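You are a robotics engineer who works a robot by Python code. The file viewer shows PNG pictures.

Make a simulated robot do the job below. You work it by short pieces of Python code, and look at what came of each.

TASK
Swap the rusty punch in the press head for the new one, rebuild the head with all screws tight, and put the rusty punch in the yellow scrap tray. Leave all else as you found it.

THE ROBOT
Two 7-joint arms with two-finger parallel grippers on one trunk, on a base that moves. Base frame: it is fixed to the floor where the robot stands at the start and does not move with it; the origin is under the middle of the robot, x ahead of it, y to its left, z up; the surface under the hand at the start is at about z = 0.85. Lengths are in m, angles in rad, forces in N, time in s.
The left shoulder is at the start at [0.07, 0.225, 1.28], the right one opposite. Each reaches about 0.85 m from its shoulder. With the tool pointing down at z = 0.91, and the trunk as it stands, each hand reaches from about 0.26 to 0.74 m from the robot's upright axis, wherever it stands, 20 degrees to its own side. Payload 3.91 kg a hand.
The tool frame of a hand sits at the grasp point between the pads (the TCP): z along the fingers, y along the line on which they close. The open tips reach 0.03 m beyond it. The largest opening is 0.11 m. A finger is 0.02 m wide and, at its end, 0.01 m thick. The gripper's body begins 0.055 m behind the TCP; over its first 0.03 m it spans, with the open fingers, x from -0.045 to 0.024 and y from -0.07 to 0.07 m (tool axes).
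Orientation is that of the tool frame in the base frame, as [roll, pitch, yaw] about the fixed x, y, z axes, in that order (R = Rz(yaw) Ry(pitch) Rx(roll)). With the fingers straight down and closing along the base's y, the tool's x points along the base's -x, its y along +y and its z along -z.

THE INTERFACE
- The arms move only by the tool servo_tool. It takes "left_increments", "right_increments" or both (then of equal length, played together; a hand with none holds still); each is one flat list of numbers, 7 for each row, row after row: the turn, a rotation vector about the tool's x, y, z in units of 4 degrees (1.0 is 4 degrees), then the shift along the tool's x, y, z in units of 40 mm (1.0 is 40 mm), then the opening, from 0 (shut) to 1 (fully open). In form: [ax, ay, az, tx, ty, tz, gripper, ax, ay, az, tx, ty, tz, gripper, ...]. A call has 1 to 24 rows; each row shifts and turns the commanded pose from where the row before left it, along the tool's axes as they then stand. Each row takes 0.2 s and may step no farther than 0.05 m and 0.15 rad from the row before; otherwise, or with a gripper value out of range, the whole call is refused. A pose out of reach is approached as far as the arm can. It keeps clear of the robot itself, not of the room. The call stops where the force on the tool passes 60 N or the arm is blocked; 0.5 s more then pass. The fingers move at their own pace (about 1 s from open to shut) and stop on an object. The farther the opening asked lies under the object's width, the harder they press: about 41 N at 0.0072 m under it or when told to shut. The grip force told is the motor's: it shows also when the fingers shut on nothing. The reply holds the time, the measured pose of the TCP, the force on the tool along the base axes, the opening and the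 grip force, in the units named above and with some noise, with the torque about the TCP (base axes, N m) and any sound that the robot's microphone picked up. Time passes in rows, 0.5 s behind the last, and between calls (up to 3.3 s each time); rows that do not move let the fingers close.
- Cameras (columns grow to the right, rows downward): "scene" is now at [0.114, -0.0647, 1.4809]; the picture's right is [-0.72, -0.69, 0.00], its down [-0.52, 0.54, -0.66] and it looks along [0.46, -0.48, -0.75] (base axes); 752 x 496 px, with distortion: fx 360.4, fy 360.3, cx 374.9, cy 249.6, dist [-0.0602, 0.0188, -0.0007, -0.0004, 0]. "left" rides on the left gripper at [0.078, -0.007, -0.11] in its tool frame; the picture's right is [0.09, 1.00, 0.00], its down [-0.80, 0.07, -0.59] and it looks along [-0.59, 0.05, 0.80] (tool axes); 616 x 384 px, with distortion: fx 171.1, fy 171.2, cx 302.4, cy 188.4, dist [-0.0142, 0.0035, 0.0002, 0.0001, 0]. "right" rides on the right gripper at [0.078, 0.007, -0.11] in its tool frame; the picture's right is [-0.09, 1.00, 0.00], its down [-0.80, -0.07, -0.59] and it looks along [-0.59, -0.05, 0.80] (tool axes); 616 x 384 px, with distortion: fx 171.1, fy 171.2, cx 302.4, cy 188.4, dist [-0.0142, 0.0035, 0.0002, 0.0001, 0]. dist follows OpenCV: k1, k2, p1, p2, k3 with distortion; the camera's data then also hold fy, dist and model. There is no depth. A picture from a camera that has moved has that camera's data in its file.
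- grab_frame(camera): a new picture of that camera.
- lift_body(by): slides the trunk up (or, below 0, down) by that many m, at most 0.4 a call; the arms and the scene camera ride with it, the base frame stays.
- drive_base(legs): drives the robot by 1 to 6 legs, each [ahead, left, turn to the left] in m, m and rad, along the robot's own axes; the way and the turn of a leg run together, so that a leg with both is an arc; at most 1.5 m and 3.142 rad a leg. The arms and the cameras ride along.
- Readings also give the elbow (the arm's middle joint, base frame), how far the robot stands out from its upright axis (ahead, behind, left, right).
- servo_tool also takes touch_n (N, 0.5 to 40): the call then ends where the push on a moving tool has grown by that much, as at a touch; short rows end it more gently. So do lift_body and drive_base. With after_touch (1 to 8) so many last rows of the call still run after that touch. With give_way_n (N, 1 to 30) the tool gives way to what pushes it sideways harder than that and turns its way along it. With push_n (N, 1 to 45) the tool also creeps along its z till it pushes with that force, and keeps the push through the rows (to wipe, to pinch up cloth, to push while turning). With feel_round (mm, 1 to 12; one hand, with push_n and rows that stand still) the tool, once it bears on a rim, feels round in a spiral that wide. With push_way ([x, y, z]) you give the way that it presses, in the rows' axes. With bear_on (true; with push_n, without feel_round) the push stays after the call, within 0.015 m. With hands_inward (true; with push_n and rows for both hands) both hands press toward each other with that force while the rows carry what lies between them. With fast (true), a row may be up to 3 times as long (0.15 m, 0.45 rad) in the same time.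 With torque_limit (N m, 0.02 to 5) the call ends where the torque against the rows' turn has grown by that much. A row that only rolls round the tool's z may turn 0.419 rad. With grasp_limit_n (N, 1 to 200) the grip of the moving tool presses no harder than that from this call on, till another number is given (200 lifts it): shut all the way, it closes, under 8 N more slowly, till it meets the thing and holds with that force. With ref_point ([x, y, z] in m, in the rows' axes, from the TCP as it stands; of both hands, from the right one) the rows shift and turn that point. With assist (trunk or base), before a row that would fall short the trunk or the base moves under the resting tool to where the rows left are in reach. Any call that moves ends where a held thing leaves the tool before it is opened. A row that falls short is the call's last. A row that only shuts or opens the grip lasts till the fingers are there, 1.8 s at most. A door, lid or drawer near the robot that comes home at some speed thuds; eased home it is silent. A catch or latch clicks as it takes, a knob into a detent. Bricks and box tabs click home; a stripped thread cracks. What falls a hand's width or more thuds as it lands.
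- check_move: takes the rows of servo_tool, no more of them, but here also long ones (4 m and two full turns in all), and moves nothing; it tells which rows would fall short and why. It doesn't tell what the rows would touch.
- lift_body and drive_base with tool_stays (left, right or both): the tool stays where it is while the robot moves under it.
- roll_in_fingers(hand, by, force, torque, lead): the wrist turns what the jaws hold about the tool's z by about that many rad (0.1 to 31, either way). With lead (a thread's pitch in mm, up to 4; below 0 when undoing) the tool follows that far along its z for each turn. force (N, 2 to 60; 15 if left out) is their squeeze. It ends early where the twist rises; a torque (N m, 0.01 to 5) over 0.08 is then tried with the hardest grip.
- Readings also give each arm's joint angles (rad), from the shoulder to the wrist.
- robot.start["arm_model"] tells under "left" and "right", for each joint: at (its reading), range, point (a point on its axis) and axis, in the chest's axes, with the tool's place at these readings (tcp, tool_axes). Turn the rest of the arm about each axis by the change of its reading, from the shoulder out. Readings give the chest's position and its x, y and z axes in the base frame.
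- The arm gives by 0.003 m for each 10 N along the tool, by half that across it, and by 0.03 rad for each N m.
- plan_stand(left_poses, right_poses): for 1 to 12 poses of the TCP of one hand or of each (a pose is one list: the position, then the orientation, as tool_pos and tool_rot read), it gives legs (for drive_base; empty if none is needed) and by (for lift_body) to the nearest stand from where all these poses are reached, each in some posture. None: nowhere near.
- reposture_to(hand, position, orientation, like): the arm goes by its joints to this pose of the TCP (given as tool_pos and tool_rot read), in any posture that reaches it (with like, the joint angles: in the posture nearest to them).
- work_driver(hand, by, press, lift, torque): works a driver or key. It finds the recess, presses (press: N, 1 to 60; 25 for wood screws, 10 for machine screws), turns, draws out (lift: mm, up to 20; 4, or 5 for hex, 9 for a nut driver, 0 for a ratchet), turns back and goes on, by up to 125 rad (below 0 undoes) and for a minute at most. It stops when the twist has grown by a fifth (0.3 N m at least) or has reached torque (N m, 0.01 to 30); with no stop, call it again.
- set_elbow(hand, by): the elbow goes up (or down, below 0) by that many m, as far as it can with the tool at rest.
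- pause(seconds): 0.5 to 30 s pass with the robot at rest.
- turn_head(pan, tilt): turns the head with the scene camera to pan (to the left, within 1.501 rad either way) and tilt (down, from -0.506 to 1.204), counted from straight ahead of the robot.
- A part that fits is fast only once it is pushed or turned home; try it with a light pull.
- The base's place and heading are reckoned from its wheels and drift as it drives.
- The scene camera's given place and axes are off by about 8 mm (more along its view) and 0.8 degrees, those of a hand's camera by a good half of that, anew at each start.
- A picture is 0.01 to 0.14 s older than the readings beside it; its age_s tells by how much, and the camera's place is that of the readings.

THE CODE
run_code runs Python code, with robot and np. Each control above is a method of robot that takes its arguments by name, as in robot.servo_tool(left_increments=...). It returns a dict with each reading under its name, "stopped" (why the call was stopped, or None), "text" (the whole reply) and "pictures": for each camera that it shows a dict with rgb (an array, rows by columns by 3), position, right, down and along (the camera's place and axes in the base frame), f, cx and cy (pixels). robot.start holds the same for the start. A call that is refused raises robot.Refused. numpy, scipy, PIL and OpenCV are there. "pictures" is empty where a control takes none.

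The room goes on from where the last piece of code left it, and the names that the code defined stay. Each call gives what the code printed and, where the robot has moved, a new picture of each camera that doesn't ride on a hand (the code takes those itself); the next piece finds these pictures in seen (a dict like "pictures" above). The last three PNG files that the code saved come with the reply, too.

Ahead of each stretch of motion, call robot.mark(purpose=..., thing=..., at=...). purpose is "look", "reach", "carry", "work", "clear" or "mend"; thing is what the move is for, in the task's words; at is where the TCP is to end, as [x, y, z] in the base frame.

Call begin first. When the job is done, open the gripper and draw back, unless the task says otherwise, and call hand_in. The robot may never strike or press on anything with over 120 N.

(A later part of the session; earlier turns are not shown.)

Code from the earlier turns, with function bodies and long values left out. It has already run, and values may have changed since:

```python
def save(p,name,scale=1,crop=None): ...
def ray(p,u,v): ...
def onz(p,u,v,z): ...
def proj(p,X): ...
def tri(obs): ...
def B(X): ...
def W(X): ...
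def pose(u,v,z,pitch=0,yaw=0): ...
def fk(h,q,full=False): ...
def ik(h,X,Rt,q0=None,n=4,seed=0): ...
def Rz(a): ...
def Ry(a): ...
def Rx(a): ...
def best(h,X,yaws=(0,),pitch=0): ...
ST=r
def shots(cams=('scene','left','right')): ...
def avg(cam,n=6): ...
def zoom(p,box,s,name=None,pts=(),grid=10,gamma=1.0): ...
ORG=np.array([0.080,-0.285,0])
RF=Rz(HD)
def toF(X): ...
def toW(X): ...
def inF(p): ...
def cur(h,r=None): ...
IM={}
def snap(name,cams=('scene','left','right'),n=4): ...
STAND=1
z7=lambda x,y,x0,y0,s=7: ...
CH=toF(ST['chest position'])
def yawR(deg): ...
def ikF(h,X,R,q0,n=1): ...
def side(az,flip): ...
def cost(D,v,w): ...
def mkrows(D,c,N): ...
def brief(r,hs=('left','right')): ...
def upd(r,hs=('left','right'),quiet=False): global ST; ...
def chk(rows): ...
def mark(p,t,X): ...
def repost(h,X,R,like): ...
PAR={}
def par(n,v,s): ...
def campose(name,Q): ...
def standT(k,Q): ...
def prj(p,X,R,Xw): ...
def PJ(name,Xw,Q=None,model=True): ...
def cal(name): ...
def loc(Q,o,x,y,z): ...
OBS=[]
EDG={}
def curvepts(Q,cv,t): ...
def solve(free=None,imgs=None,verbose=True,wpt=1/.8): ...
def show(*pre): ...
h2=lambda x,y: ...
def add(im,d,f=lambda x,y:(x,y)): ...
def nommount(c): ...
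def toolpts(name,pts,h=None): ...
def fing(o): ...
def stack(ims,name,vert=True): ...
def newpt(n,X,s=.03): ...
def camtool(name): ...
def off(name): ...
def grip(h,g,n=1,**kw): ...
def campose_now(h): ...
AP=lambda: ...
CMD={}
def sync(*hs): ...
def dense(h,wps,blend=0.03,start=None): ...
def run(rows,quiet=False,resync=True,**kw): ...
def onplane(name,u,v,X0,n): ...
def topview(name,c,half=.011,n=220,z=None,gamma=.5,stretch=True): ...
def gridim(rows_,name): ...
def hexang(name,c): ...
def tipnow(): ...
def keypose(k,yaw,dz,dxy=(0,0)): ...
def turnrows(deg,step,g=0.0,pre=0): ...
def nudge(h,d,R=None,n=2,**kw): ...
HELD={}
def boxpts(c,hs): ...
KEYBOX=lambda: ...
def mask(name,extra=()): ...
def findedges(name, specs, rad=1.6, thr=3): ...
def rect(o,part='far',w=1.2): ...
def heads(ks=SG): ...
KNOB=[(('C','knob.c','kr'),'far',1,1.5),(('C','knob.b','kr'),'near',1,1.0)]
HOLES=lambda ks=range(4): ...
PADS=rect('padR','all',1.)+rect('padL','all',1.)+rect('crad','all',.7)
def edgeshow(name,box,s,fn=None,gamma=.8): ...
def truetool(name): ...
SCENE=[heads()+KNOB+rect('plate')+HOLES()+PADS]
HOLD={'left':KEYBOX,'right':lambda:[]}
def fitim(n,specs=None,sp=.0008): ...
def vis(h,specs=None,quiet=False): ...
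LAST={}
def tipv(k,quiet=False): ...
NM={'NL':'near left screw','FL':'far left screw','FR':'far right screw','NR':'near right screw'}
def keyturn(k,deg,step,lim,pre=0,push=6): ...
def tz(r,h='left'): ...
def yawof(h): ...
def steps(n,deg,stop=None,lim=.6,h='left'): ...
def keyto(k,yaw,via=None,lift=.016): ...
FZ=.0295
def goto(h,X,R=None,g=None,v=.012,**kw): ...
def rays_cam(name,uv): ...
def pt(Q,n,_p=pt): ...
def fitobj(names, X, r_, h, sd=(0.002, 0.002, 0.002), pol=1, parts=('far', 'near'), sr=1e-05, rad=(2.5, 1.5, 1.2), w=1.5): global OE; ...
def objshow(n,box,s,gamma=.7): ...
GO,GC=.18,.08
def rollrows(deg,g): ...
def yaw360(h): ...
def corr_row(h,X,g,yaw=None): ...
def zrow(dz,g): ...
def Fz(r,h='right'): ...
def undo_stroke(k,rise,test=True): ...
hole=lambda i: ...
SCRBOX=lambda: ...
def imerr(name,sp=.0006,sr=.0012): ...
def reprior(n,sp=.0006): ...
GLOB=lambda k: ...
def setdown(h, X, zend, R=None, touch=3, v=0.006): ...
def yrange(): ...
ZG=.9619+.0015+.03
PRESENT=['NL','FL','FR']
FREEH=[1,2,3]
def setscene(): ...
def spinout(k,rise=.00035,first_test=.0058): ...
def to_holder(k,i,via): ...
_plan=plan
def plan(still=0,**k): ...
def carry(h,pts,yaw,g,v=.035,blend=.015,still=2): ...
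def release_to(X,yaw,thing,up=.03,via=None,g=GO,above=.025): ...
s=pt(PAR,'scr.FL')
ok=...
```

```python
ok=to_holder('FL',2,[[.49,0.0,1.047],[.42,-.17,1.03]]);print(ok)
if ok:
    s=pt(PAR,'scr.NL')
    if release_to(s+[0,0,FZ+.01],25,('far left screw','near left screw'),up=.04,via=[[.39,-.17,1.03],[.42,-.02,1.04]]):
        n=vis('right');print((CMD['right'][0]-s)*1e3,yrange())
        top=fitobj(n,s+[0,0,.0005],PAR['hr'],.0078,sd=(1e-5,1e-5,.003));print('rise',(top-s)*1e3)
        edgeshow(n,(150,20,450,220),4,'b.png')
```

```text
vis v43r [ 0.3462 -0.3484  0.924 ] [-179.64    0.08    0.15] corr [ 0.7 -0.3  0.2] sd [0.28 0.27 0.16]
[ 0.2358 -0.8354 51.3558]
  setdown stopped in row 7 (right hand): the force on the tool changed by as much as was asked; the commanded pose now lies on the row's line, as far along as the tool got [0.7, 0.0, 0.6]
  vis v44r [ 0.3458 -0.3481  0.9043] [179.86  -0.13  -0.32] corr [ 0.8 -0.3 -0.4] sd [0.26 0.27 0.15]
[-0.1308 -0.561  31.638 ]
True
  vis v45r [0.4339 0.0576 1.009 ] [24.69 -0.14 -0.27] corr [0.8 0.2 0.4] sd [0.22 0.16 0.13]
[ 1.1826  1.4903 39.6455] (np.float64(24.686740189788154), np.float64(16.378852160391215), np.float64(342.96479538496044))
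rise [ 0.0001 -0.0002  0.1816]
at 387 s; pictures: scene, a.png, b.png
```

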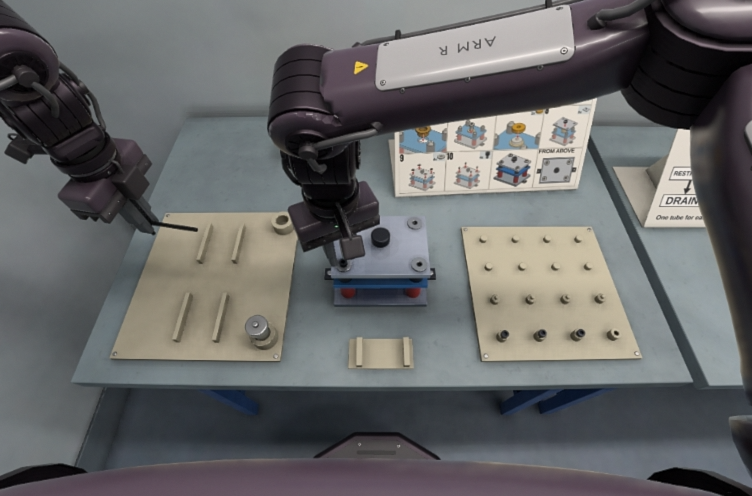

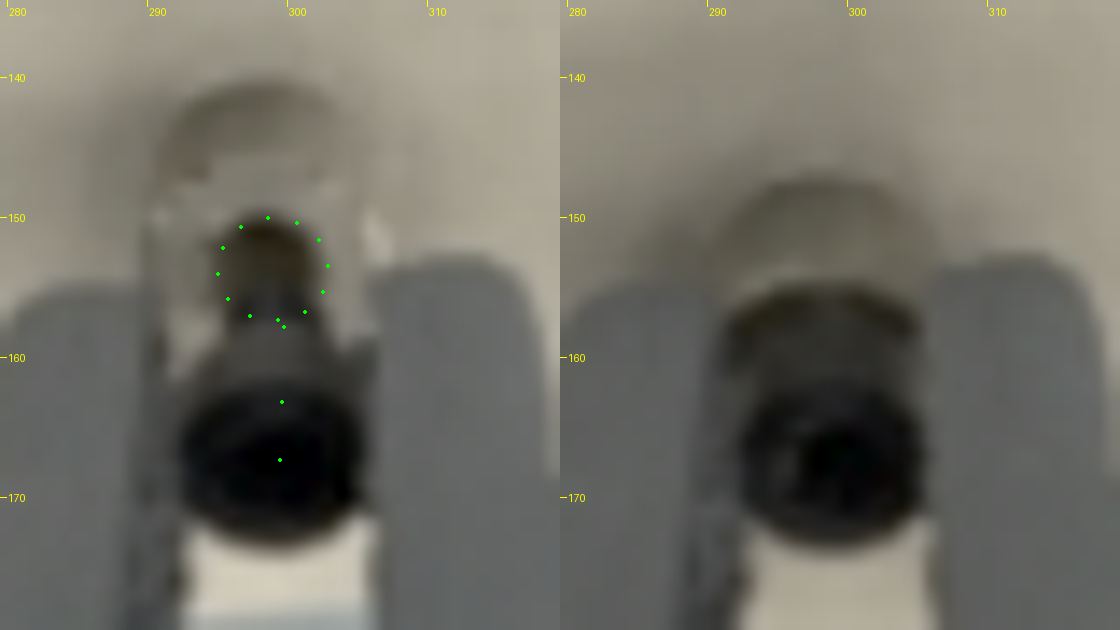

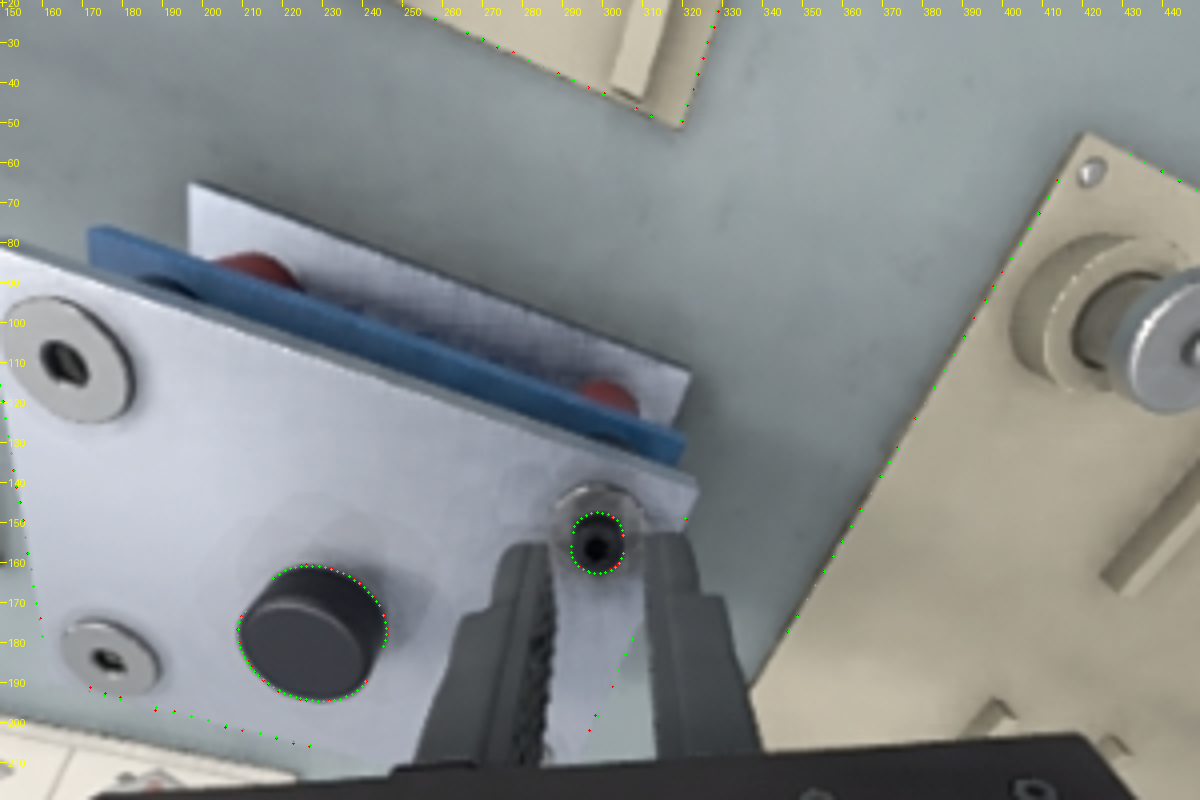

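```python
ok=spinout('NL',rise=.00035,first_test=.0063);print(ok)
if ok:
    ok=to_holder('NL',3,[[.41,-.02,1.04],[.38,-.2,1.02]]);print(ok)
```

```text
t 393 err [-0.8  0.4 -0.9] rise 0.35 fit 0.18 open 0.0119 16.5 F [-0.6, -0.3, 0.2] None Tz 0.02  None
t 401 err [ 0.2 -0.8  1.4] rise 1.48 fit 1.33 open 0.012 19.1 F [-0.7, -1.3, 2.4] None Tz 0.0  None
t 409 err [-0.3  0.3  1.4] rise 2.61 fit 2.57 open 0.0121 17.4 F [1.2, 0.1, -0.3] None Tz -0.03  None
t 417 err [ 0.3 -0.2  0.2] rise 3.73 fit 3.61 open 0.0119 15.2 F [-0.6, -1.5, 0.6] None Tz -0.06  None
t 425 err [0.4 0.4 0.7] rise 4.86 fit 4.53 open 0.0121 20.3 F [-0.5, 2.1, 2.0] None Tz -0.02  None
t 434 err [ 0.1 -0.7  0. ] rise 5.99 fit 5.30 open 0.0118 16.4 F [0.6, 0.1, 0.4] [0.48, 0.24, 0.16] Tz -0.01 test None
   tcp [ 0.3  0.4 31.7] free would be 31.6
True
  vis v53r [ 0.3459 -0.4147  0.925 ] [-179.99    0.47    0.26] corr [ 1.  -1.4  0.6] sd [0.39 0.26 0.28]
[-0.2943 -0.8215 52.3651]
  setdown stopped in row 7 (right hand): the force on the tool changed by as much as was asked; the commanded pose now lies on the row's line, as far along as the tool got [0.4, -0.1, 0.4]
  vis v54r [ 0.3456 -0.4138  0.9038] [179.99  -0.04  -0.33] corr [ 0.2 -1.5  0.2] sd [0.37 0.24 0.28]
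[-0.5635  0.0983 31.1602]
True
at 443 s; pictures: scene, a.png
```

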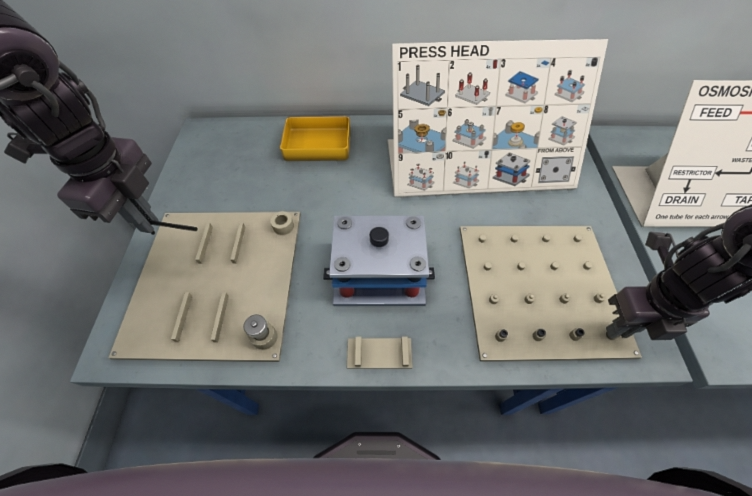

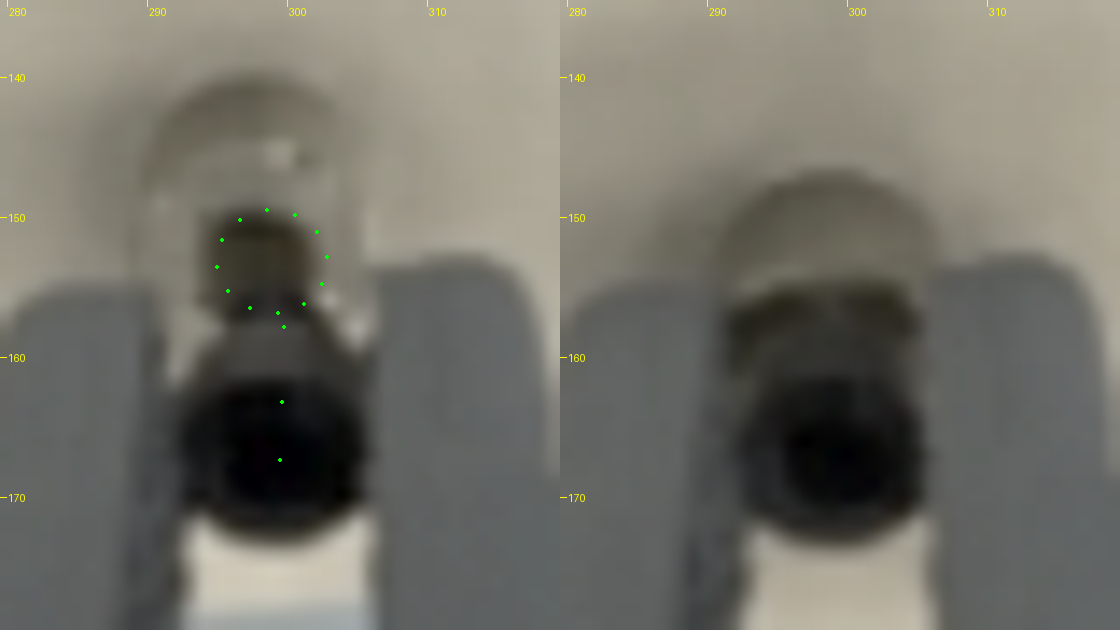

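```python
STEP=np.array([.075,.17,0]);kn=pt(PAR,'knob.c')
X0,R0=CMD['right'];mark('clear','near left screw',X0+[0,0,.04]);grip('right',GO,quiet=True,resync=False);HOLD['right']=lambda:[]
XR=kn-STEP+[0,0,.075]
mark('reach','top plate',kn+[0,0,.075])
run(plan(right=[(X0+[0,0,.05],R0,GO),(XR,yawR(180),.42)],v=.04,blend=.03),resync=False,quiet=True)
snap('n',('scene',))
r=upd(robot.drive_base(legs=[[float(STEP[0]),float(STEP[1]),0.0]]))
def relocate(tag):
    global ORG,RF,STAND,CH
    STAND=2
    for i in range(6): par('st2_%d'%i,0,[.02,.02,1e-5,1e-5,1e-5,.02][i])
    snap(tag);ns=[tag+c for c in 'slr'];HELD[tag+'l']=HOLD['left']();HELD[tag+'r']=HOLD['right']()
    for n in ns: imerr(n)
    for rad in(8,5,3,2,1.3):
        for n in ns: findedges(n,SCENE[0],rad if n[-1]!='s' else min(rad,4))
        solve(free=lambda k:k.startswith('st2_') or (rad<3 and k[:-3] in ns),imgs=ns,verbose=rad<1.5)
    show('st2');return ns
def commit(tag):
    global ORG,RF,STAND,CH
    Rs,ts=standT(2,PAR);ORG=ORG+RF@ts;RF=RF@Rs;STAND=1;CH=toF(ST['chest position'])
    for c in 'slr': EDG.pop(tag+c,None)
ns=relocate('o')
edgeshow('os',(100,100,752,420),2,'a.png');edgeshow('or',(0,0,616,230),2,'b.png')
```

```text
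t=449.0 stopped=None
 left [0.5445 0.5299 1.0474] yaw/pit/rol [-99.57  -0.23   0.09] F [-0.5 -0.8 -0.6] T [0.   0.02 0.02] open 0.0053 grip 41.1 q [ 2.3   1.02 -2.42  1.79 -1.29  0.3   0.49]
 right [ 0.4763 -0.0039  1.0572] yaw/pit/rol [-179.9    -0.11    0.38] F [-0.7 -0.1 -0.5] T [-0.01 -0.02 -0.01] open 0.0460 grip 0.0 q [ 2.14  0.79 -2.06  2.15 -1.3   0.28 -0.26]
{'ol': 0.09, 'or': 0.11, 'os': 0.11}
st2_0=0.0004(0.5) st2_1=-0.0023(0.6) st2_2=-0.0000(0.0) st2_3=-0.0000(0.0) st2_4=0.0000(0.0) st2_5=-0.0000(0.8)
at 449 s; pictures: scene, a.png, b.png
```

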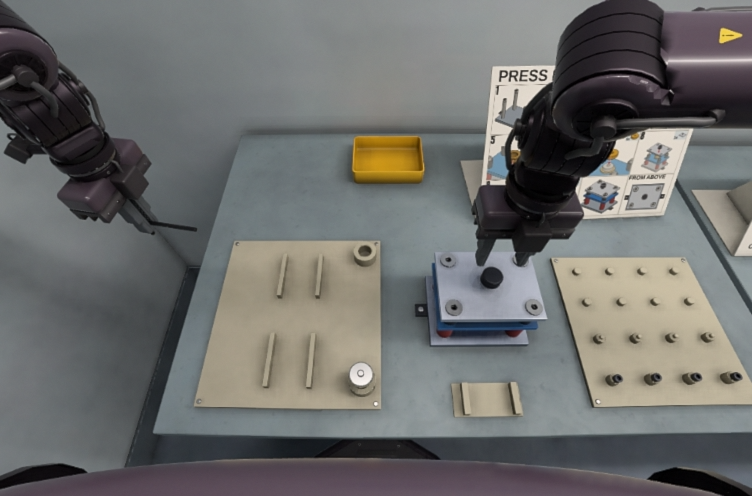

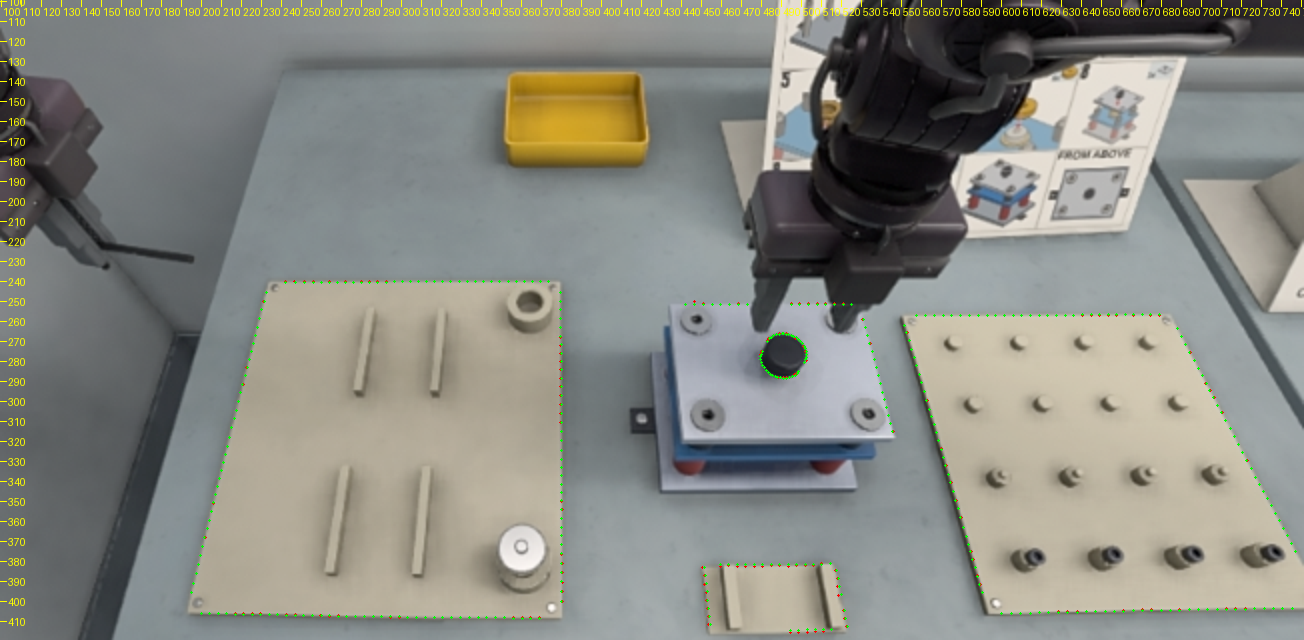

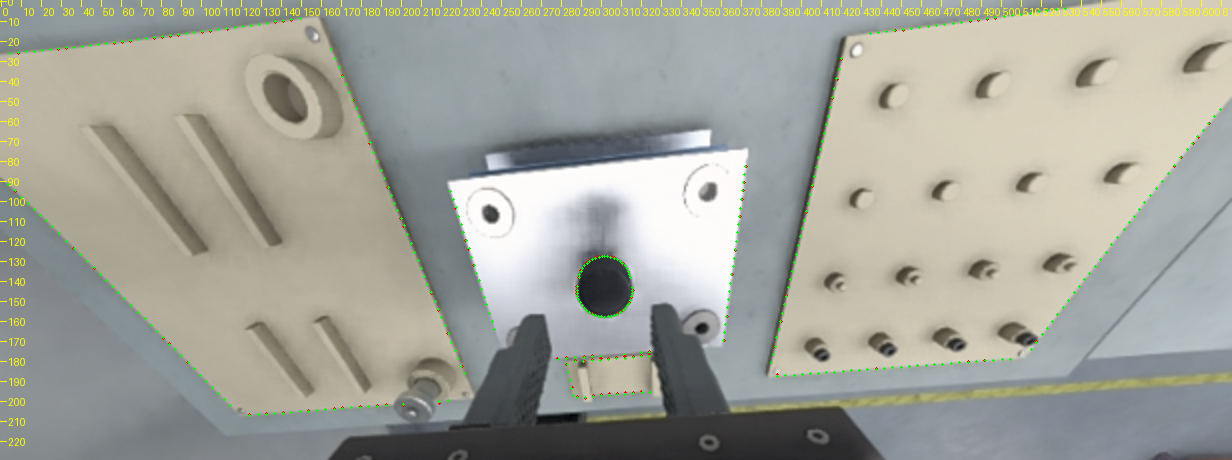

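```python
commit('o');snap('p')
for c in 'slr':
    HELD['p'+c]=HOLD['left']() if c=='l' else [];fitim('p'+c)
CMD['right']=truetool('pr');CMD['left']=truetool('pl');print(CMD['right'][0],CH)
zoom(IM['ps'],(245,320,395,410),8,'a.png')
zoom(IM['ps'],(340,125,440,195),10,'b.png')
zoom(IM['fl'],(350,0,510,90),8,'c.png')
```

```text
Traceback (most recent call last):
  File "code56", line 4, in <module>
    HELD['p'+c]=HOLD['left']() if c=='l' else [];fitim('p'+c)
                                                 ~~~~~^^^^^^^
  File "code31", line 10, in fitim
    return truetool(n)
  File "code31", line 3, in truetool
    c=IM[name]['cam'][0];X,R=campose(name,PAR);Xm,Rm=campose('T'+c,PAR);Rt=R@Rm.T;return X-Rt@Xm,Rt
                                                     ~~~~~~~^^^^^^^^^^^
KeyError: 'Ts'
at 449 s; pictures: none, as the robot has not moved
```

```python
_tt=truetool
def truetool(name): return None if IM[name]['cam']=='scene' else _tt(name)
for c in 'slr':
    HELD['p'+c]=HOLD['left']() if c=='l' else [];fitim('p'+c)
CMD['right']=truetool('pr');CMD['left']=truetool('pl');print(CMD['right'][0],CH)
zoom(IM['ps'],(245,320,395,410),8,'a.png')
zoom(IM['ps'],(340,125,440,195),10,'b.png')
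zoom(IM['fl'],(350,0,510,90),8,'c.png')
```

```text
[ 0.476  -0.0014  1.058 ] [0.0803 0.1752 1.2776]
at 449 s; pictures: a.png, b.png, c.png
```

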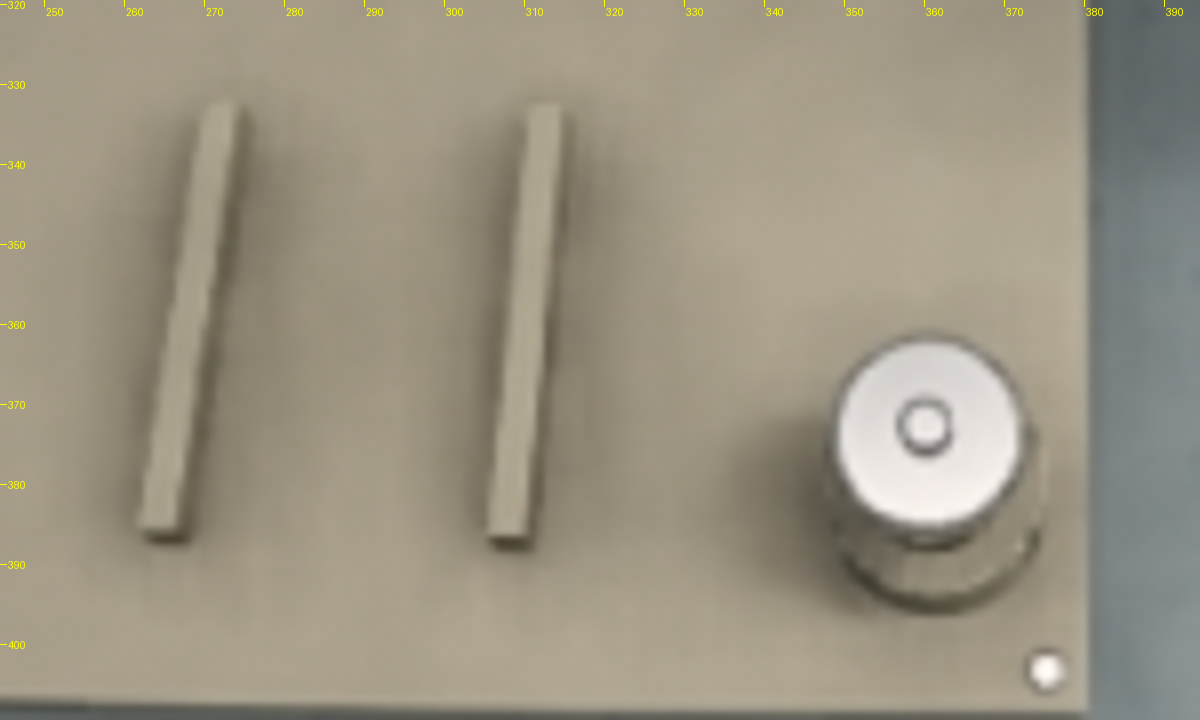

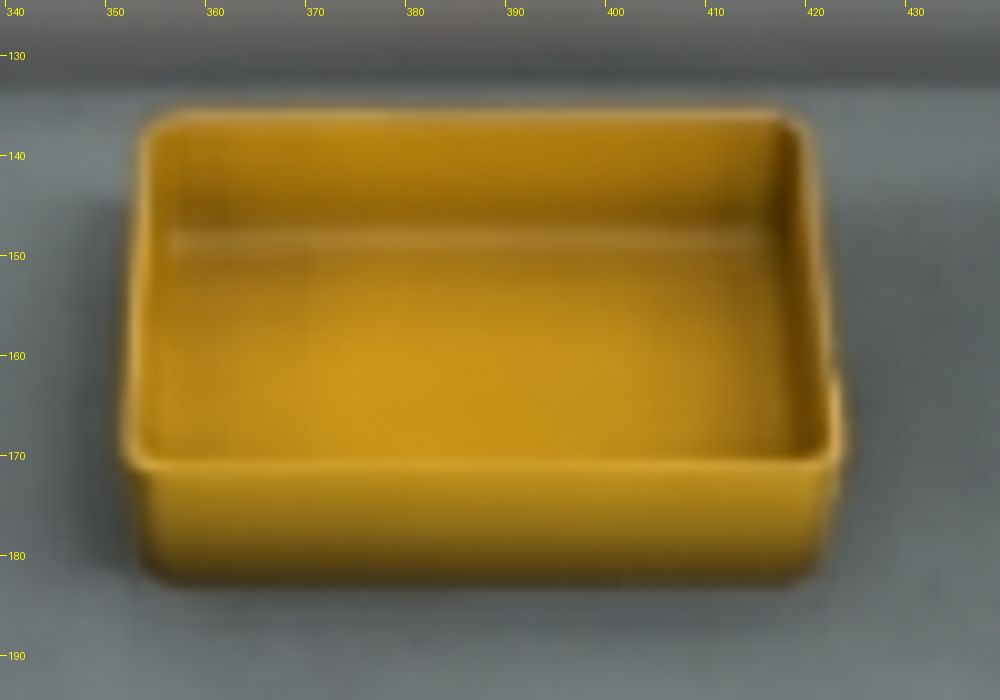

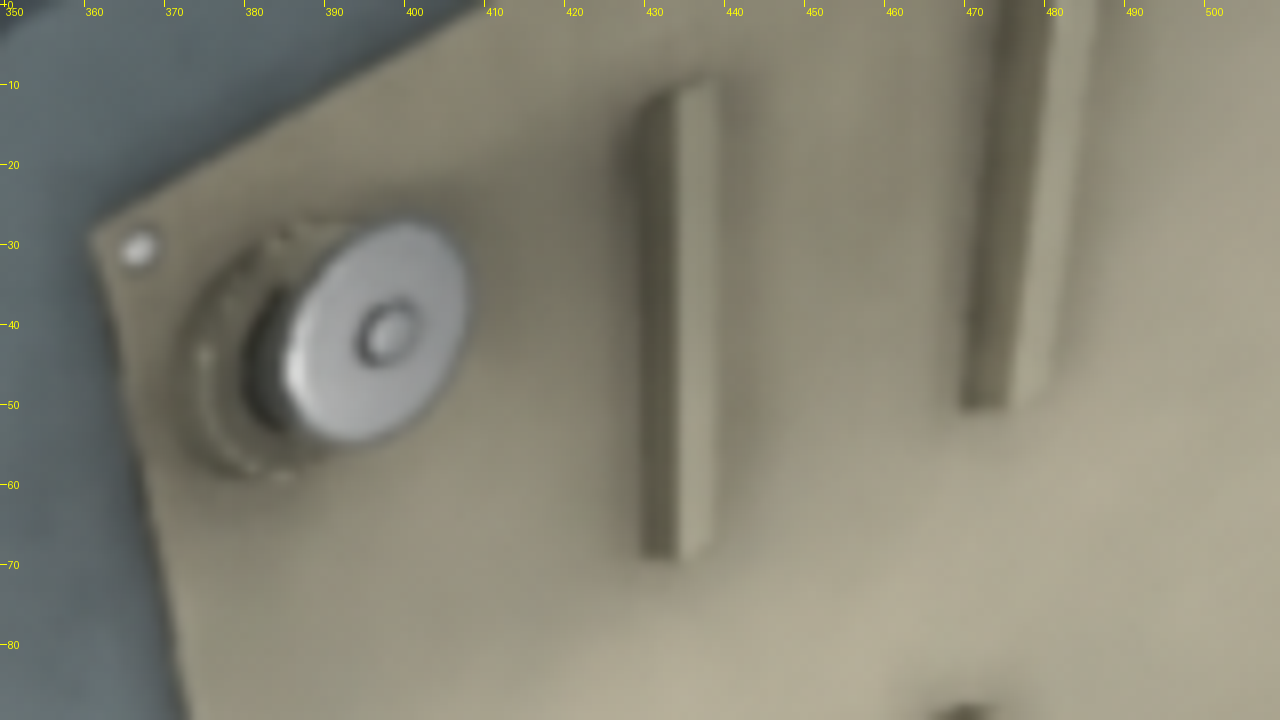

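```python
def T(*obs):
    X,e=tri([(cal(n),u,v) for n,(u,v) in obs]);return X,np.round(np.array(e)*1e3,1)
zp=lambda x,y:z7(x,y,245,320,8);za=lambda x,y:z7(x,y,100,200,6);zf=lambda x,y:z7(x,y,350,0,8)
print('railR near',T(('ps',zp(508,537)),('as',za(679,839)),('fl',zf(699,84))))
print('railR far',T(('ps',zp(546,103)),('as',za(742,560)),('fl',zf(695,548))))
print('railL near',T(('ps',zp(159,529)),('as',za(441,837))))
print('railL far',T(('ps',zp(221,101)),('as',za(521,558)),('fl',zf(1029,398))))
print('pin',T(('ps',zp(926,425)),('as',za(920,745)),('fl',zf(392,334)),('il',h2(298,137))))
print('head',T(('ps',zp(928,435)),('as',za(927,756)),('fl',zf(380,331))))
zt=lambda x,y:z7(x,y,340,125,10)
P_=cal('ps');print('tray front foot',onz(P_,*zt(480,587),.854));xf=onz(P_,*zt(480,587),.854)[0]
o,d=ray(P_,*zt(480,464));rim=o+d*(xf-.002-o[0])/d[0];print('rim',rim)
for q in((128,464),(838,462),(145,114),(803,114)): print(onz(P_,*zt(*q),rim[2]))
for X in([.385,.32,.91],[.385,.32,1.0],[.34,.2,.93]):
    for yw in(180,150): 
        q,e,mg=ikF('right',X,yawR(yw),np.array(ST['right_joint angles']));print(X,yw,q.round(2),round(e,4),round(mg,2))
```

```text
railR near (array([0.3349, 0.2802, 0.8731]), array([1. , 0.9, 0.8]))
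railR far (array([0.4235, 0.2813, 0.8725]), array([0.3, 0.4, 0.7]))
railL near (array([0.3347, 0.3503, 0.8724]), array([0.3, 0.3]))
railL far (array([0.4235, 0.3513, 0.873 ]), array([0.4, 0.4, 0. ]))
pin (array([0.3444, 0.1957, 0.9248]), array([0.4, 0.5, 0.4, 0.6]))
head (array([0.3438, 0.1956, 0.9185]), array([0.1, 0.5, 0.5]))
tray front foot [0.7849 0.1495 0.854 ]
rim [0.7829 0.1504 0.895 ]
[0.7828 0.2275 0.895 ]
[0.7839 0.0719 0.895 ]
[0.8984 0.2285 0.895 ]
[0.8987 0.0724 0.895 ]
[0.385, 0.32, 0.91] 180 [ 1.6  -0.3  -1.94  1.54 -1.19  0.04  0.27] 0.0 0.11
[0.385, 0.32, 0.91] 150 [ 1.6  -0.3  -1.94  1.54 -1.19  0.04  0.79] 0.0 0.11
[0.385, 0.32, 1.0] 180 [ 1.95 -0.28 -1.89  1.68 -1.1   0.31  0.41] 0.0 0.12
[0.385, 0.32, 1.0] 150 [ 1.95 -0.28 -1.89  1.68 -1.1   0.31  0.93] 0.0 0.12
[0.34, 0.2, 0.93] 180 [ 1.8  -0.01 -2.04  2.1  -1.04 -0.02  0.48] 0.0 0.39
[0.34, 0.2, 0.93] 150 [ 1.8  -0.01 -2.04  2.1  -1.04 -0.02  1.  ] 0.0 0.39
at 449 s; pictures: none, as the robot has not moved
```

```python
kn=pt(PAR,'knob.c');XK=np.array([kn[0],kn[1],.996])
mark('reach','top plate',XK)
run(plan(right=[(XK+[0,0,.03],yawR(180.2),.42),(XK,yawR(180.2),.40)],v=.015,blend=.01,still=1),resync=False,quiet=True)
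n=vis('right');d=XK-CMD['right'][0];print(d*1e3)
rows=([corr_row('right',CMD['right'][0]+.8*d,.36,180.2)] if np.abs(d[:2]).max()>.0006 else [])+[[0,0,0,0,0,0,0.]]
run({'right':np.array(rows,float)},resync=False)
n=vis('right');PLATEPICK=CMD['right'];PPN=n
edgeshow(n,(130,30,480,225),4,'a.png')
```

```text
vis v55r [ 0.4745 -0.0047  0.9952] [-179.97    0.14   -0.15] corr [ 0.4 -0.5 -0. ] sd [0.19 0.12 0.14]
[0.4345 1.0514 0.8156]
t=452.1 stopped=None
 right [ 0.475  -0.0047  0.9964] yaw/pit/rol [-179.44    0.     -0.03] F [-1.1  0.9  1.6] T [-0.25  0.12 -0.04] open 0.0313 grip 40.8 q [ 1.99  0.78 -2.13  2.13 -1.2   0.12 -0.29]
  right joints allow a turn about the tool's z of: [3.316, -2.793]
  vis v56r [ 0.4747 -0.004   0.996 ] [-179.43    0.02   -0.06] corr [ 0.3 -0.3  0.2] sd [0.19 0.14 0.14]
at 452 s; pictures: scene, a.png
```

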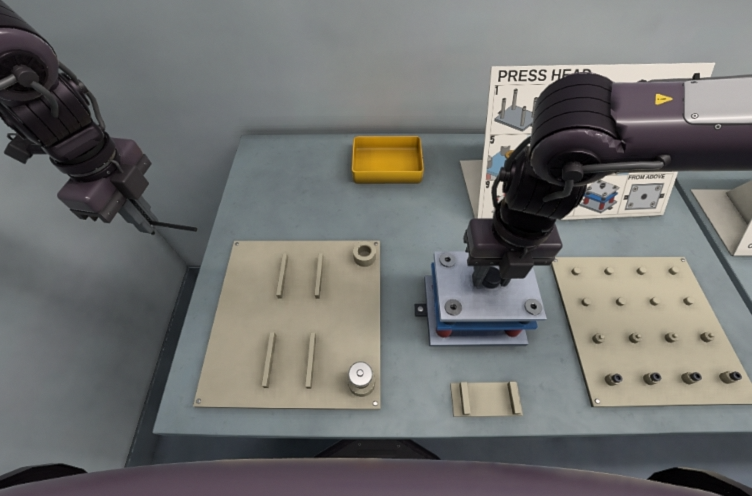

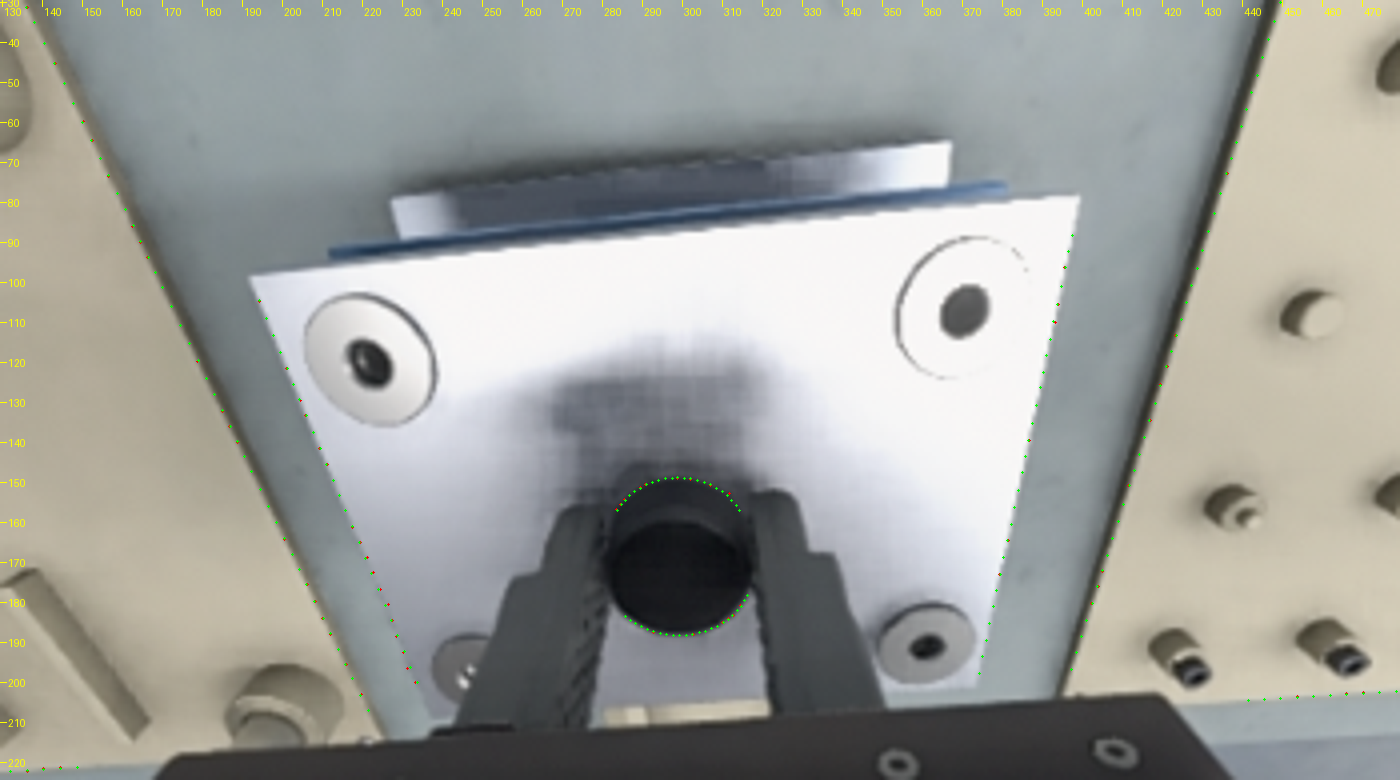

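```python
X0,R0=CMD['right'];XR=np.array([.379,.316,.996-(.9496-.873)])
mark('carry','top plate to the rails',XR)
r=run(plan(right=[(X0+[0,0,.032],R0,0)],v=.004,still=2),touch_n=18,resync=False)
PLATEBOX=lambda:[((0,0,.042),(.064,.084,.007))]
HOLD['right']=PLATEBOX;SCENE[0]=PADS
n=vis('right')
zoom(IM[n],(130,30,480,225),4,'a.png')
snap('q',('scene',));zoom(IM['qs'],(410,230,570,360),7,'b.png')
```

```text
t=455.5 stopped=None
 right [ 0.4762 -0.0034  1.0285] yaw/pit/rol [-179.44   -0.06   -0.03] F [ 0.6 -1.  -6.6] T [-0.03 -0.02  0.01] open 0.0313 grip 40.5 q [ 2.06  0.79 -2.09  2.15 -1.25  0.2  -0.28]
  right joints allow a turn about the tool's z of: [3.316, -2.793]
  vis v57r [ 0.4756 -0.0034  1.028 ] [-179.5    -0.05   -0.03] corr [ 0.7 -0.2 -0.4] sd [0.33 0.3  0.18]
at 455 s; pictures: scene, a.png, b.png
```

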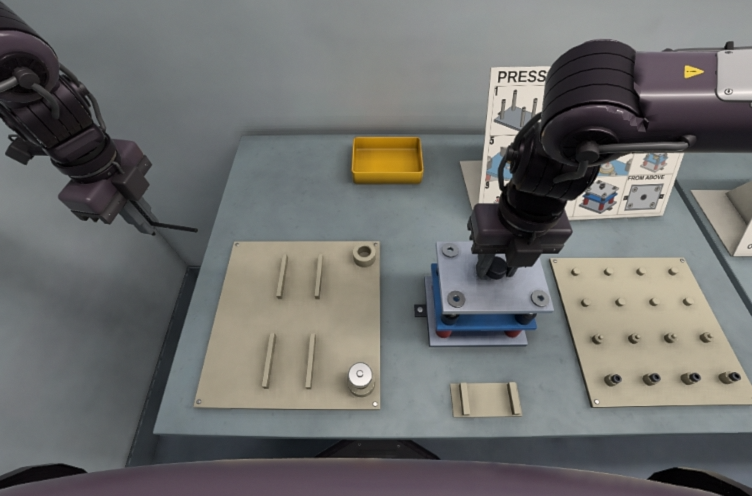

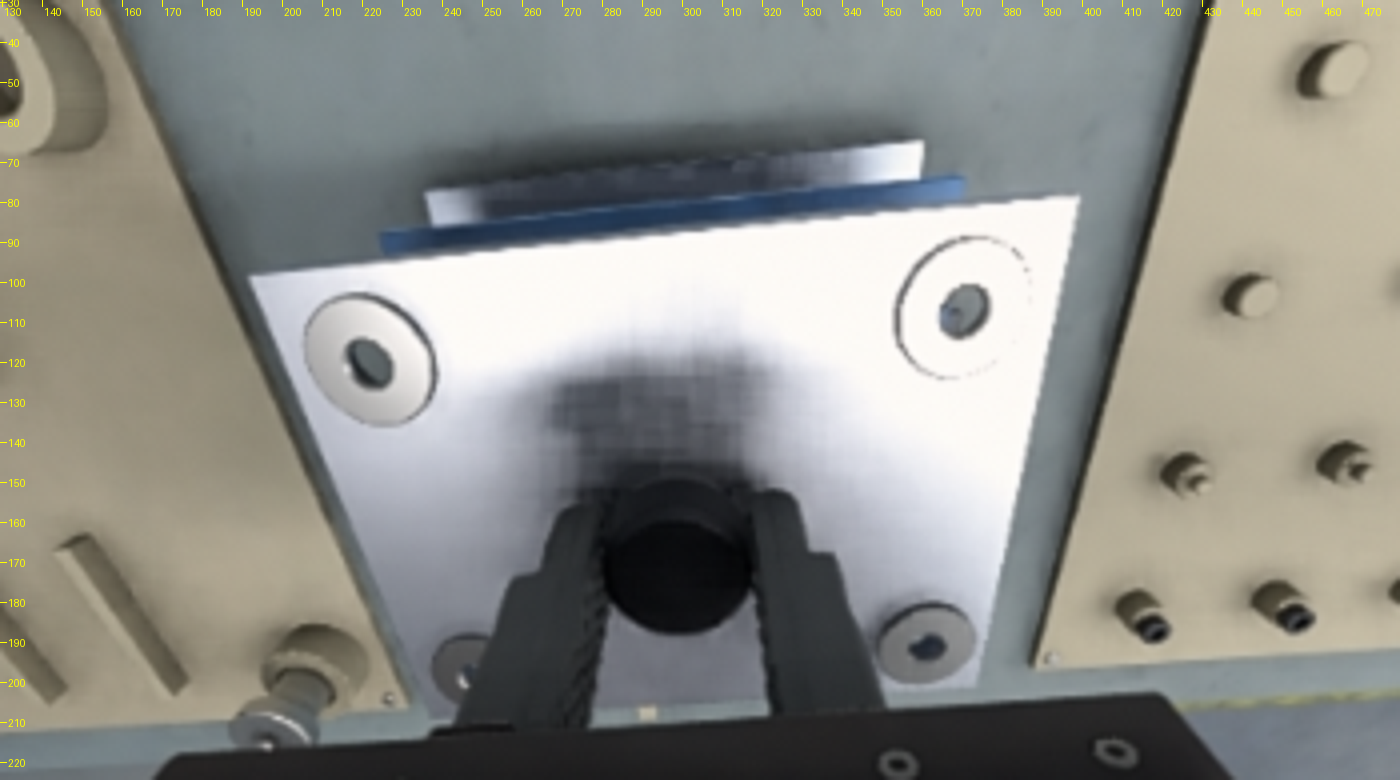

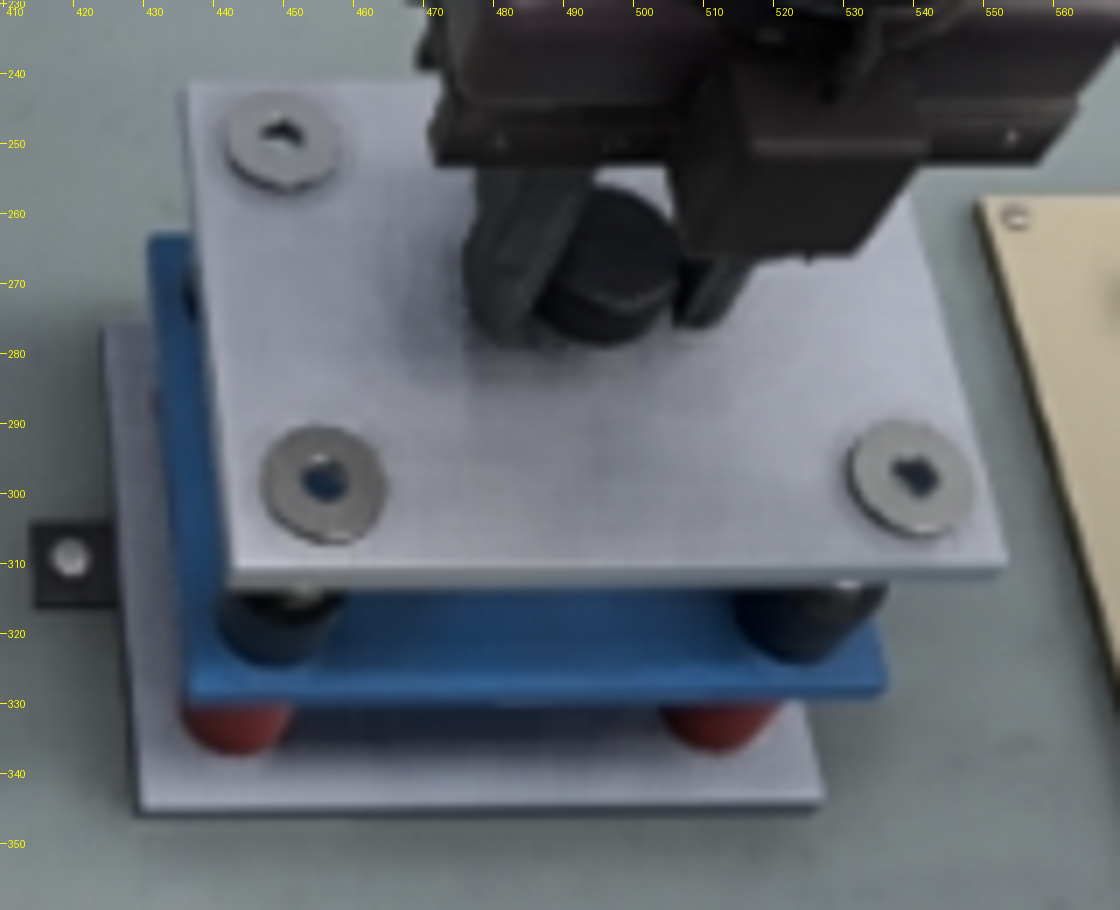

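```python
X0,R0=CMD['right']
rows=plan(right=[([XR[0],XR[1],X0[2]],R0,0),(XR+[0,0,.012],R0,0)],v=.024,blend=.04,still=1);r=chk(rows)
if 'short' not in r['text']:
    run(rows,resync=False);n=vis('right')
    if np.linalg.norm((CMD['right'][0]-XR)[:2])<.006:
        r=setdown('right',XR,XR[2]-.004,touch=6,v=.004);brief(r,('right',))
        n=vis('right')
snap('q',('scene',));fitim('qs');zoom(IM['qs'],(410,230,570,360),8,'b.png');zoom(IM[n],(0,0,616,225),2,'a.png')
```

```text
rows 21 every row is in reach
t=460.0 stopped=None
 right [0.3806 0.3164 0.9315] yaw/pit/rol [-179.44    0.      0.03] F [ 0.7  0.1 -6.4] T [-0.05 -0.04  0.01] open 0.0313 grip 40.6 q [ 1.76 -0.31 -1.97  1.64 -1.1   0.15  0.37]
  right joints allow a turn about the tool's z of: [2.793, -0.524]
  vis v58r [0.3791 0.3165 0.9315] [-179.52   -0.01    0.1 ] corr [-0.2 -0.3 -0.7] sd [0.44 0.33 0.15]
  setdown stopped in row 6 (right hand): the force on the tool changed by as much as was asked; the commanded pose now lies on the row's line, as far along as the tool got [-0.6, 0.5, -6.5]
t=461.7 stopped=stopped in row 6 (right hand): the force on the tool changed by as much as was asked; the commanded pose now lies on the row's line, as far along as the tool got
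 right [0.3792 0.316  0.9234] yaw/pit/rol [-179.44   -0.06    0.03] F [-0.7  0.3 -6.5] T [-0.   -0.    0.02] open 0.0313 grip 41.0 q [ 1.74 -0.32 -1.99  1.63 -1.09  0.13  0.37]
  right joints allow a turn about the tool's z of: [2.793, -0.524] | stopped in row 6 (right hand): the force on the tool changed by as much as was asked; the commanded pose now lies on the row's line, as far along as the tool got
  vis v59r [0.3782 0.3164 0.9224] [-179.55   -0.1     0.09] corr [-0.6  0.7  0.6] sd [0.43 0.33 0.13]
at 462 s; pictures: scene, b.png, a.png
```

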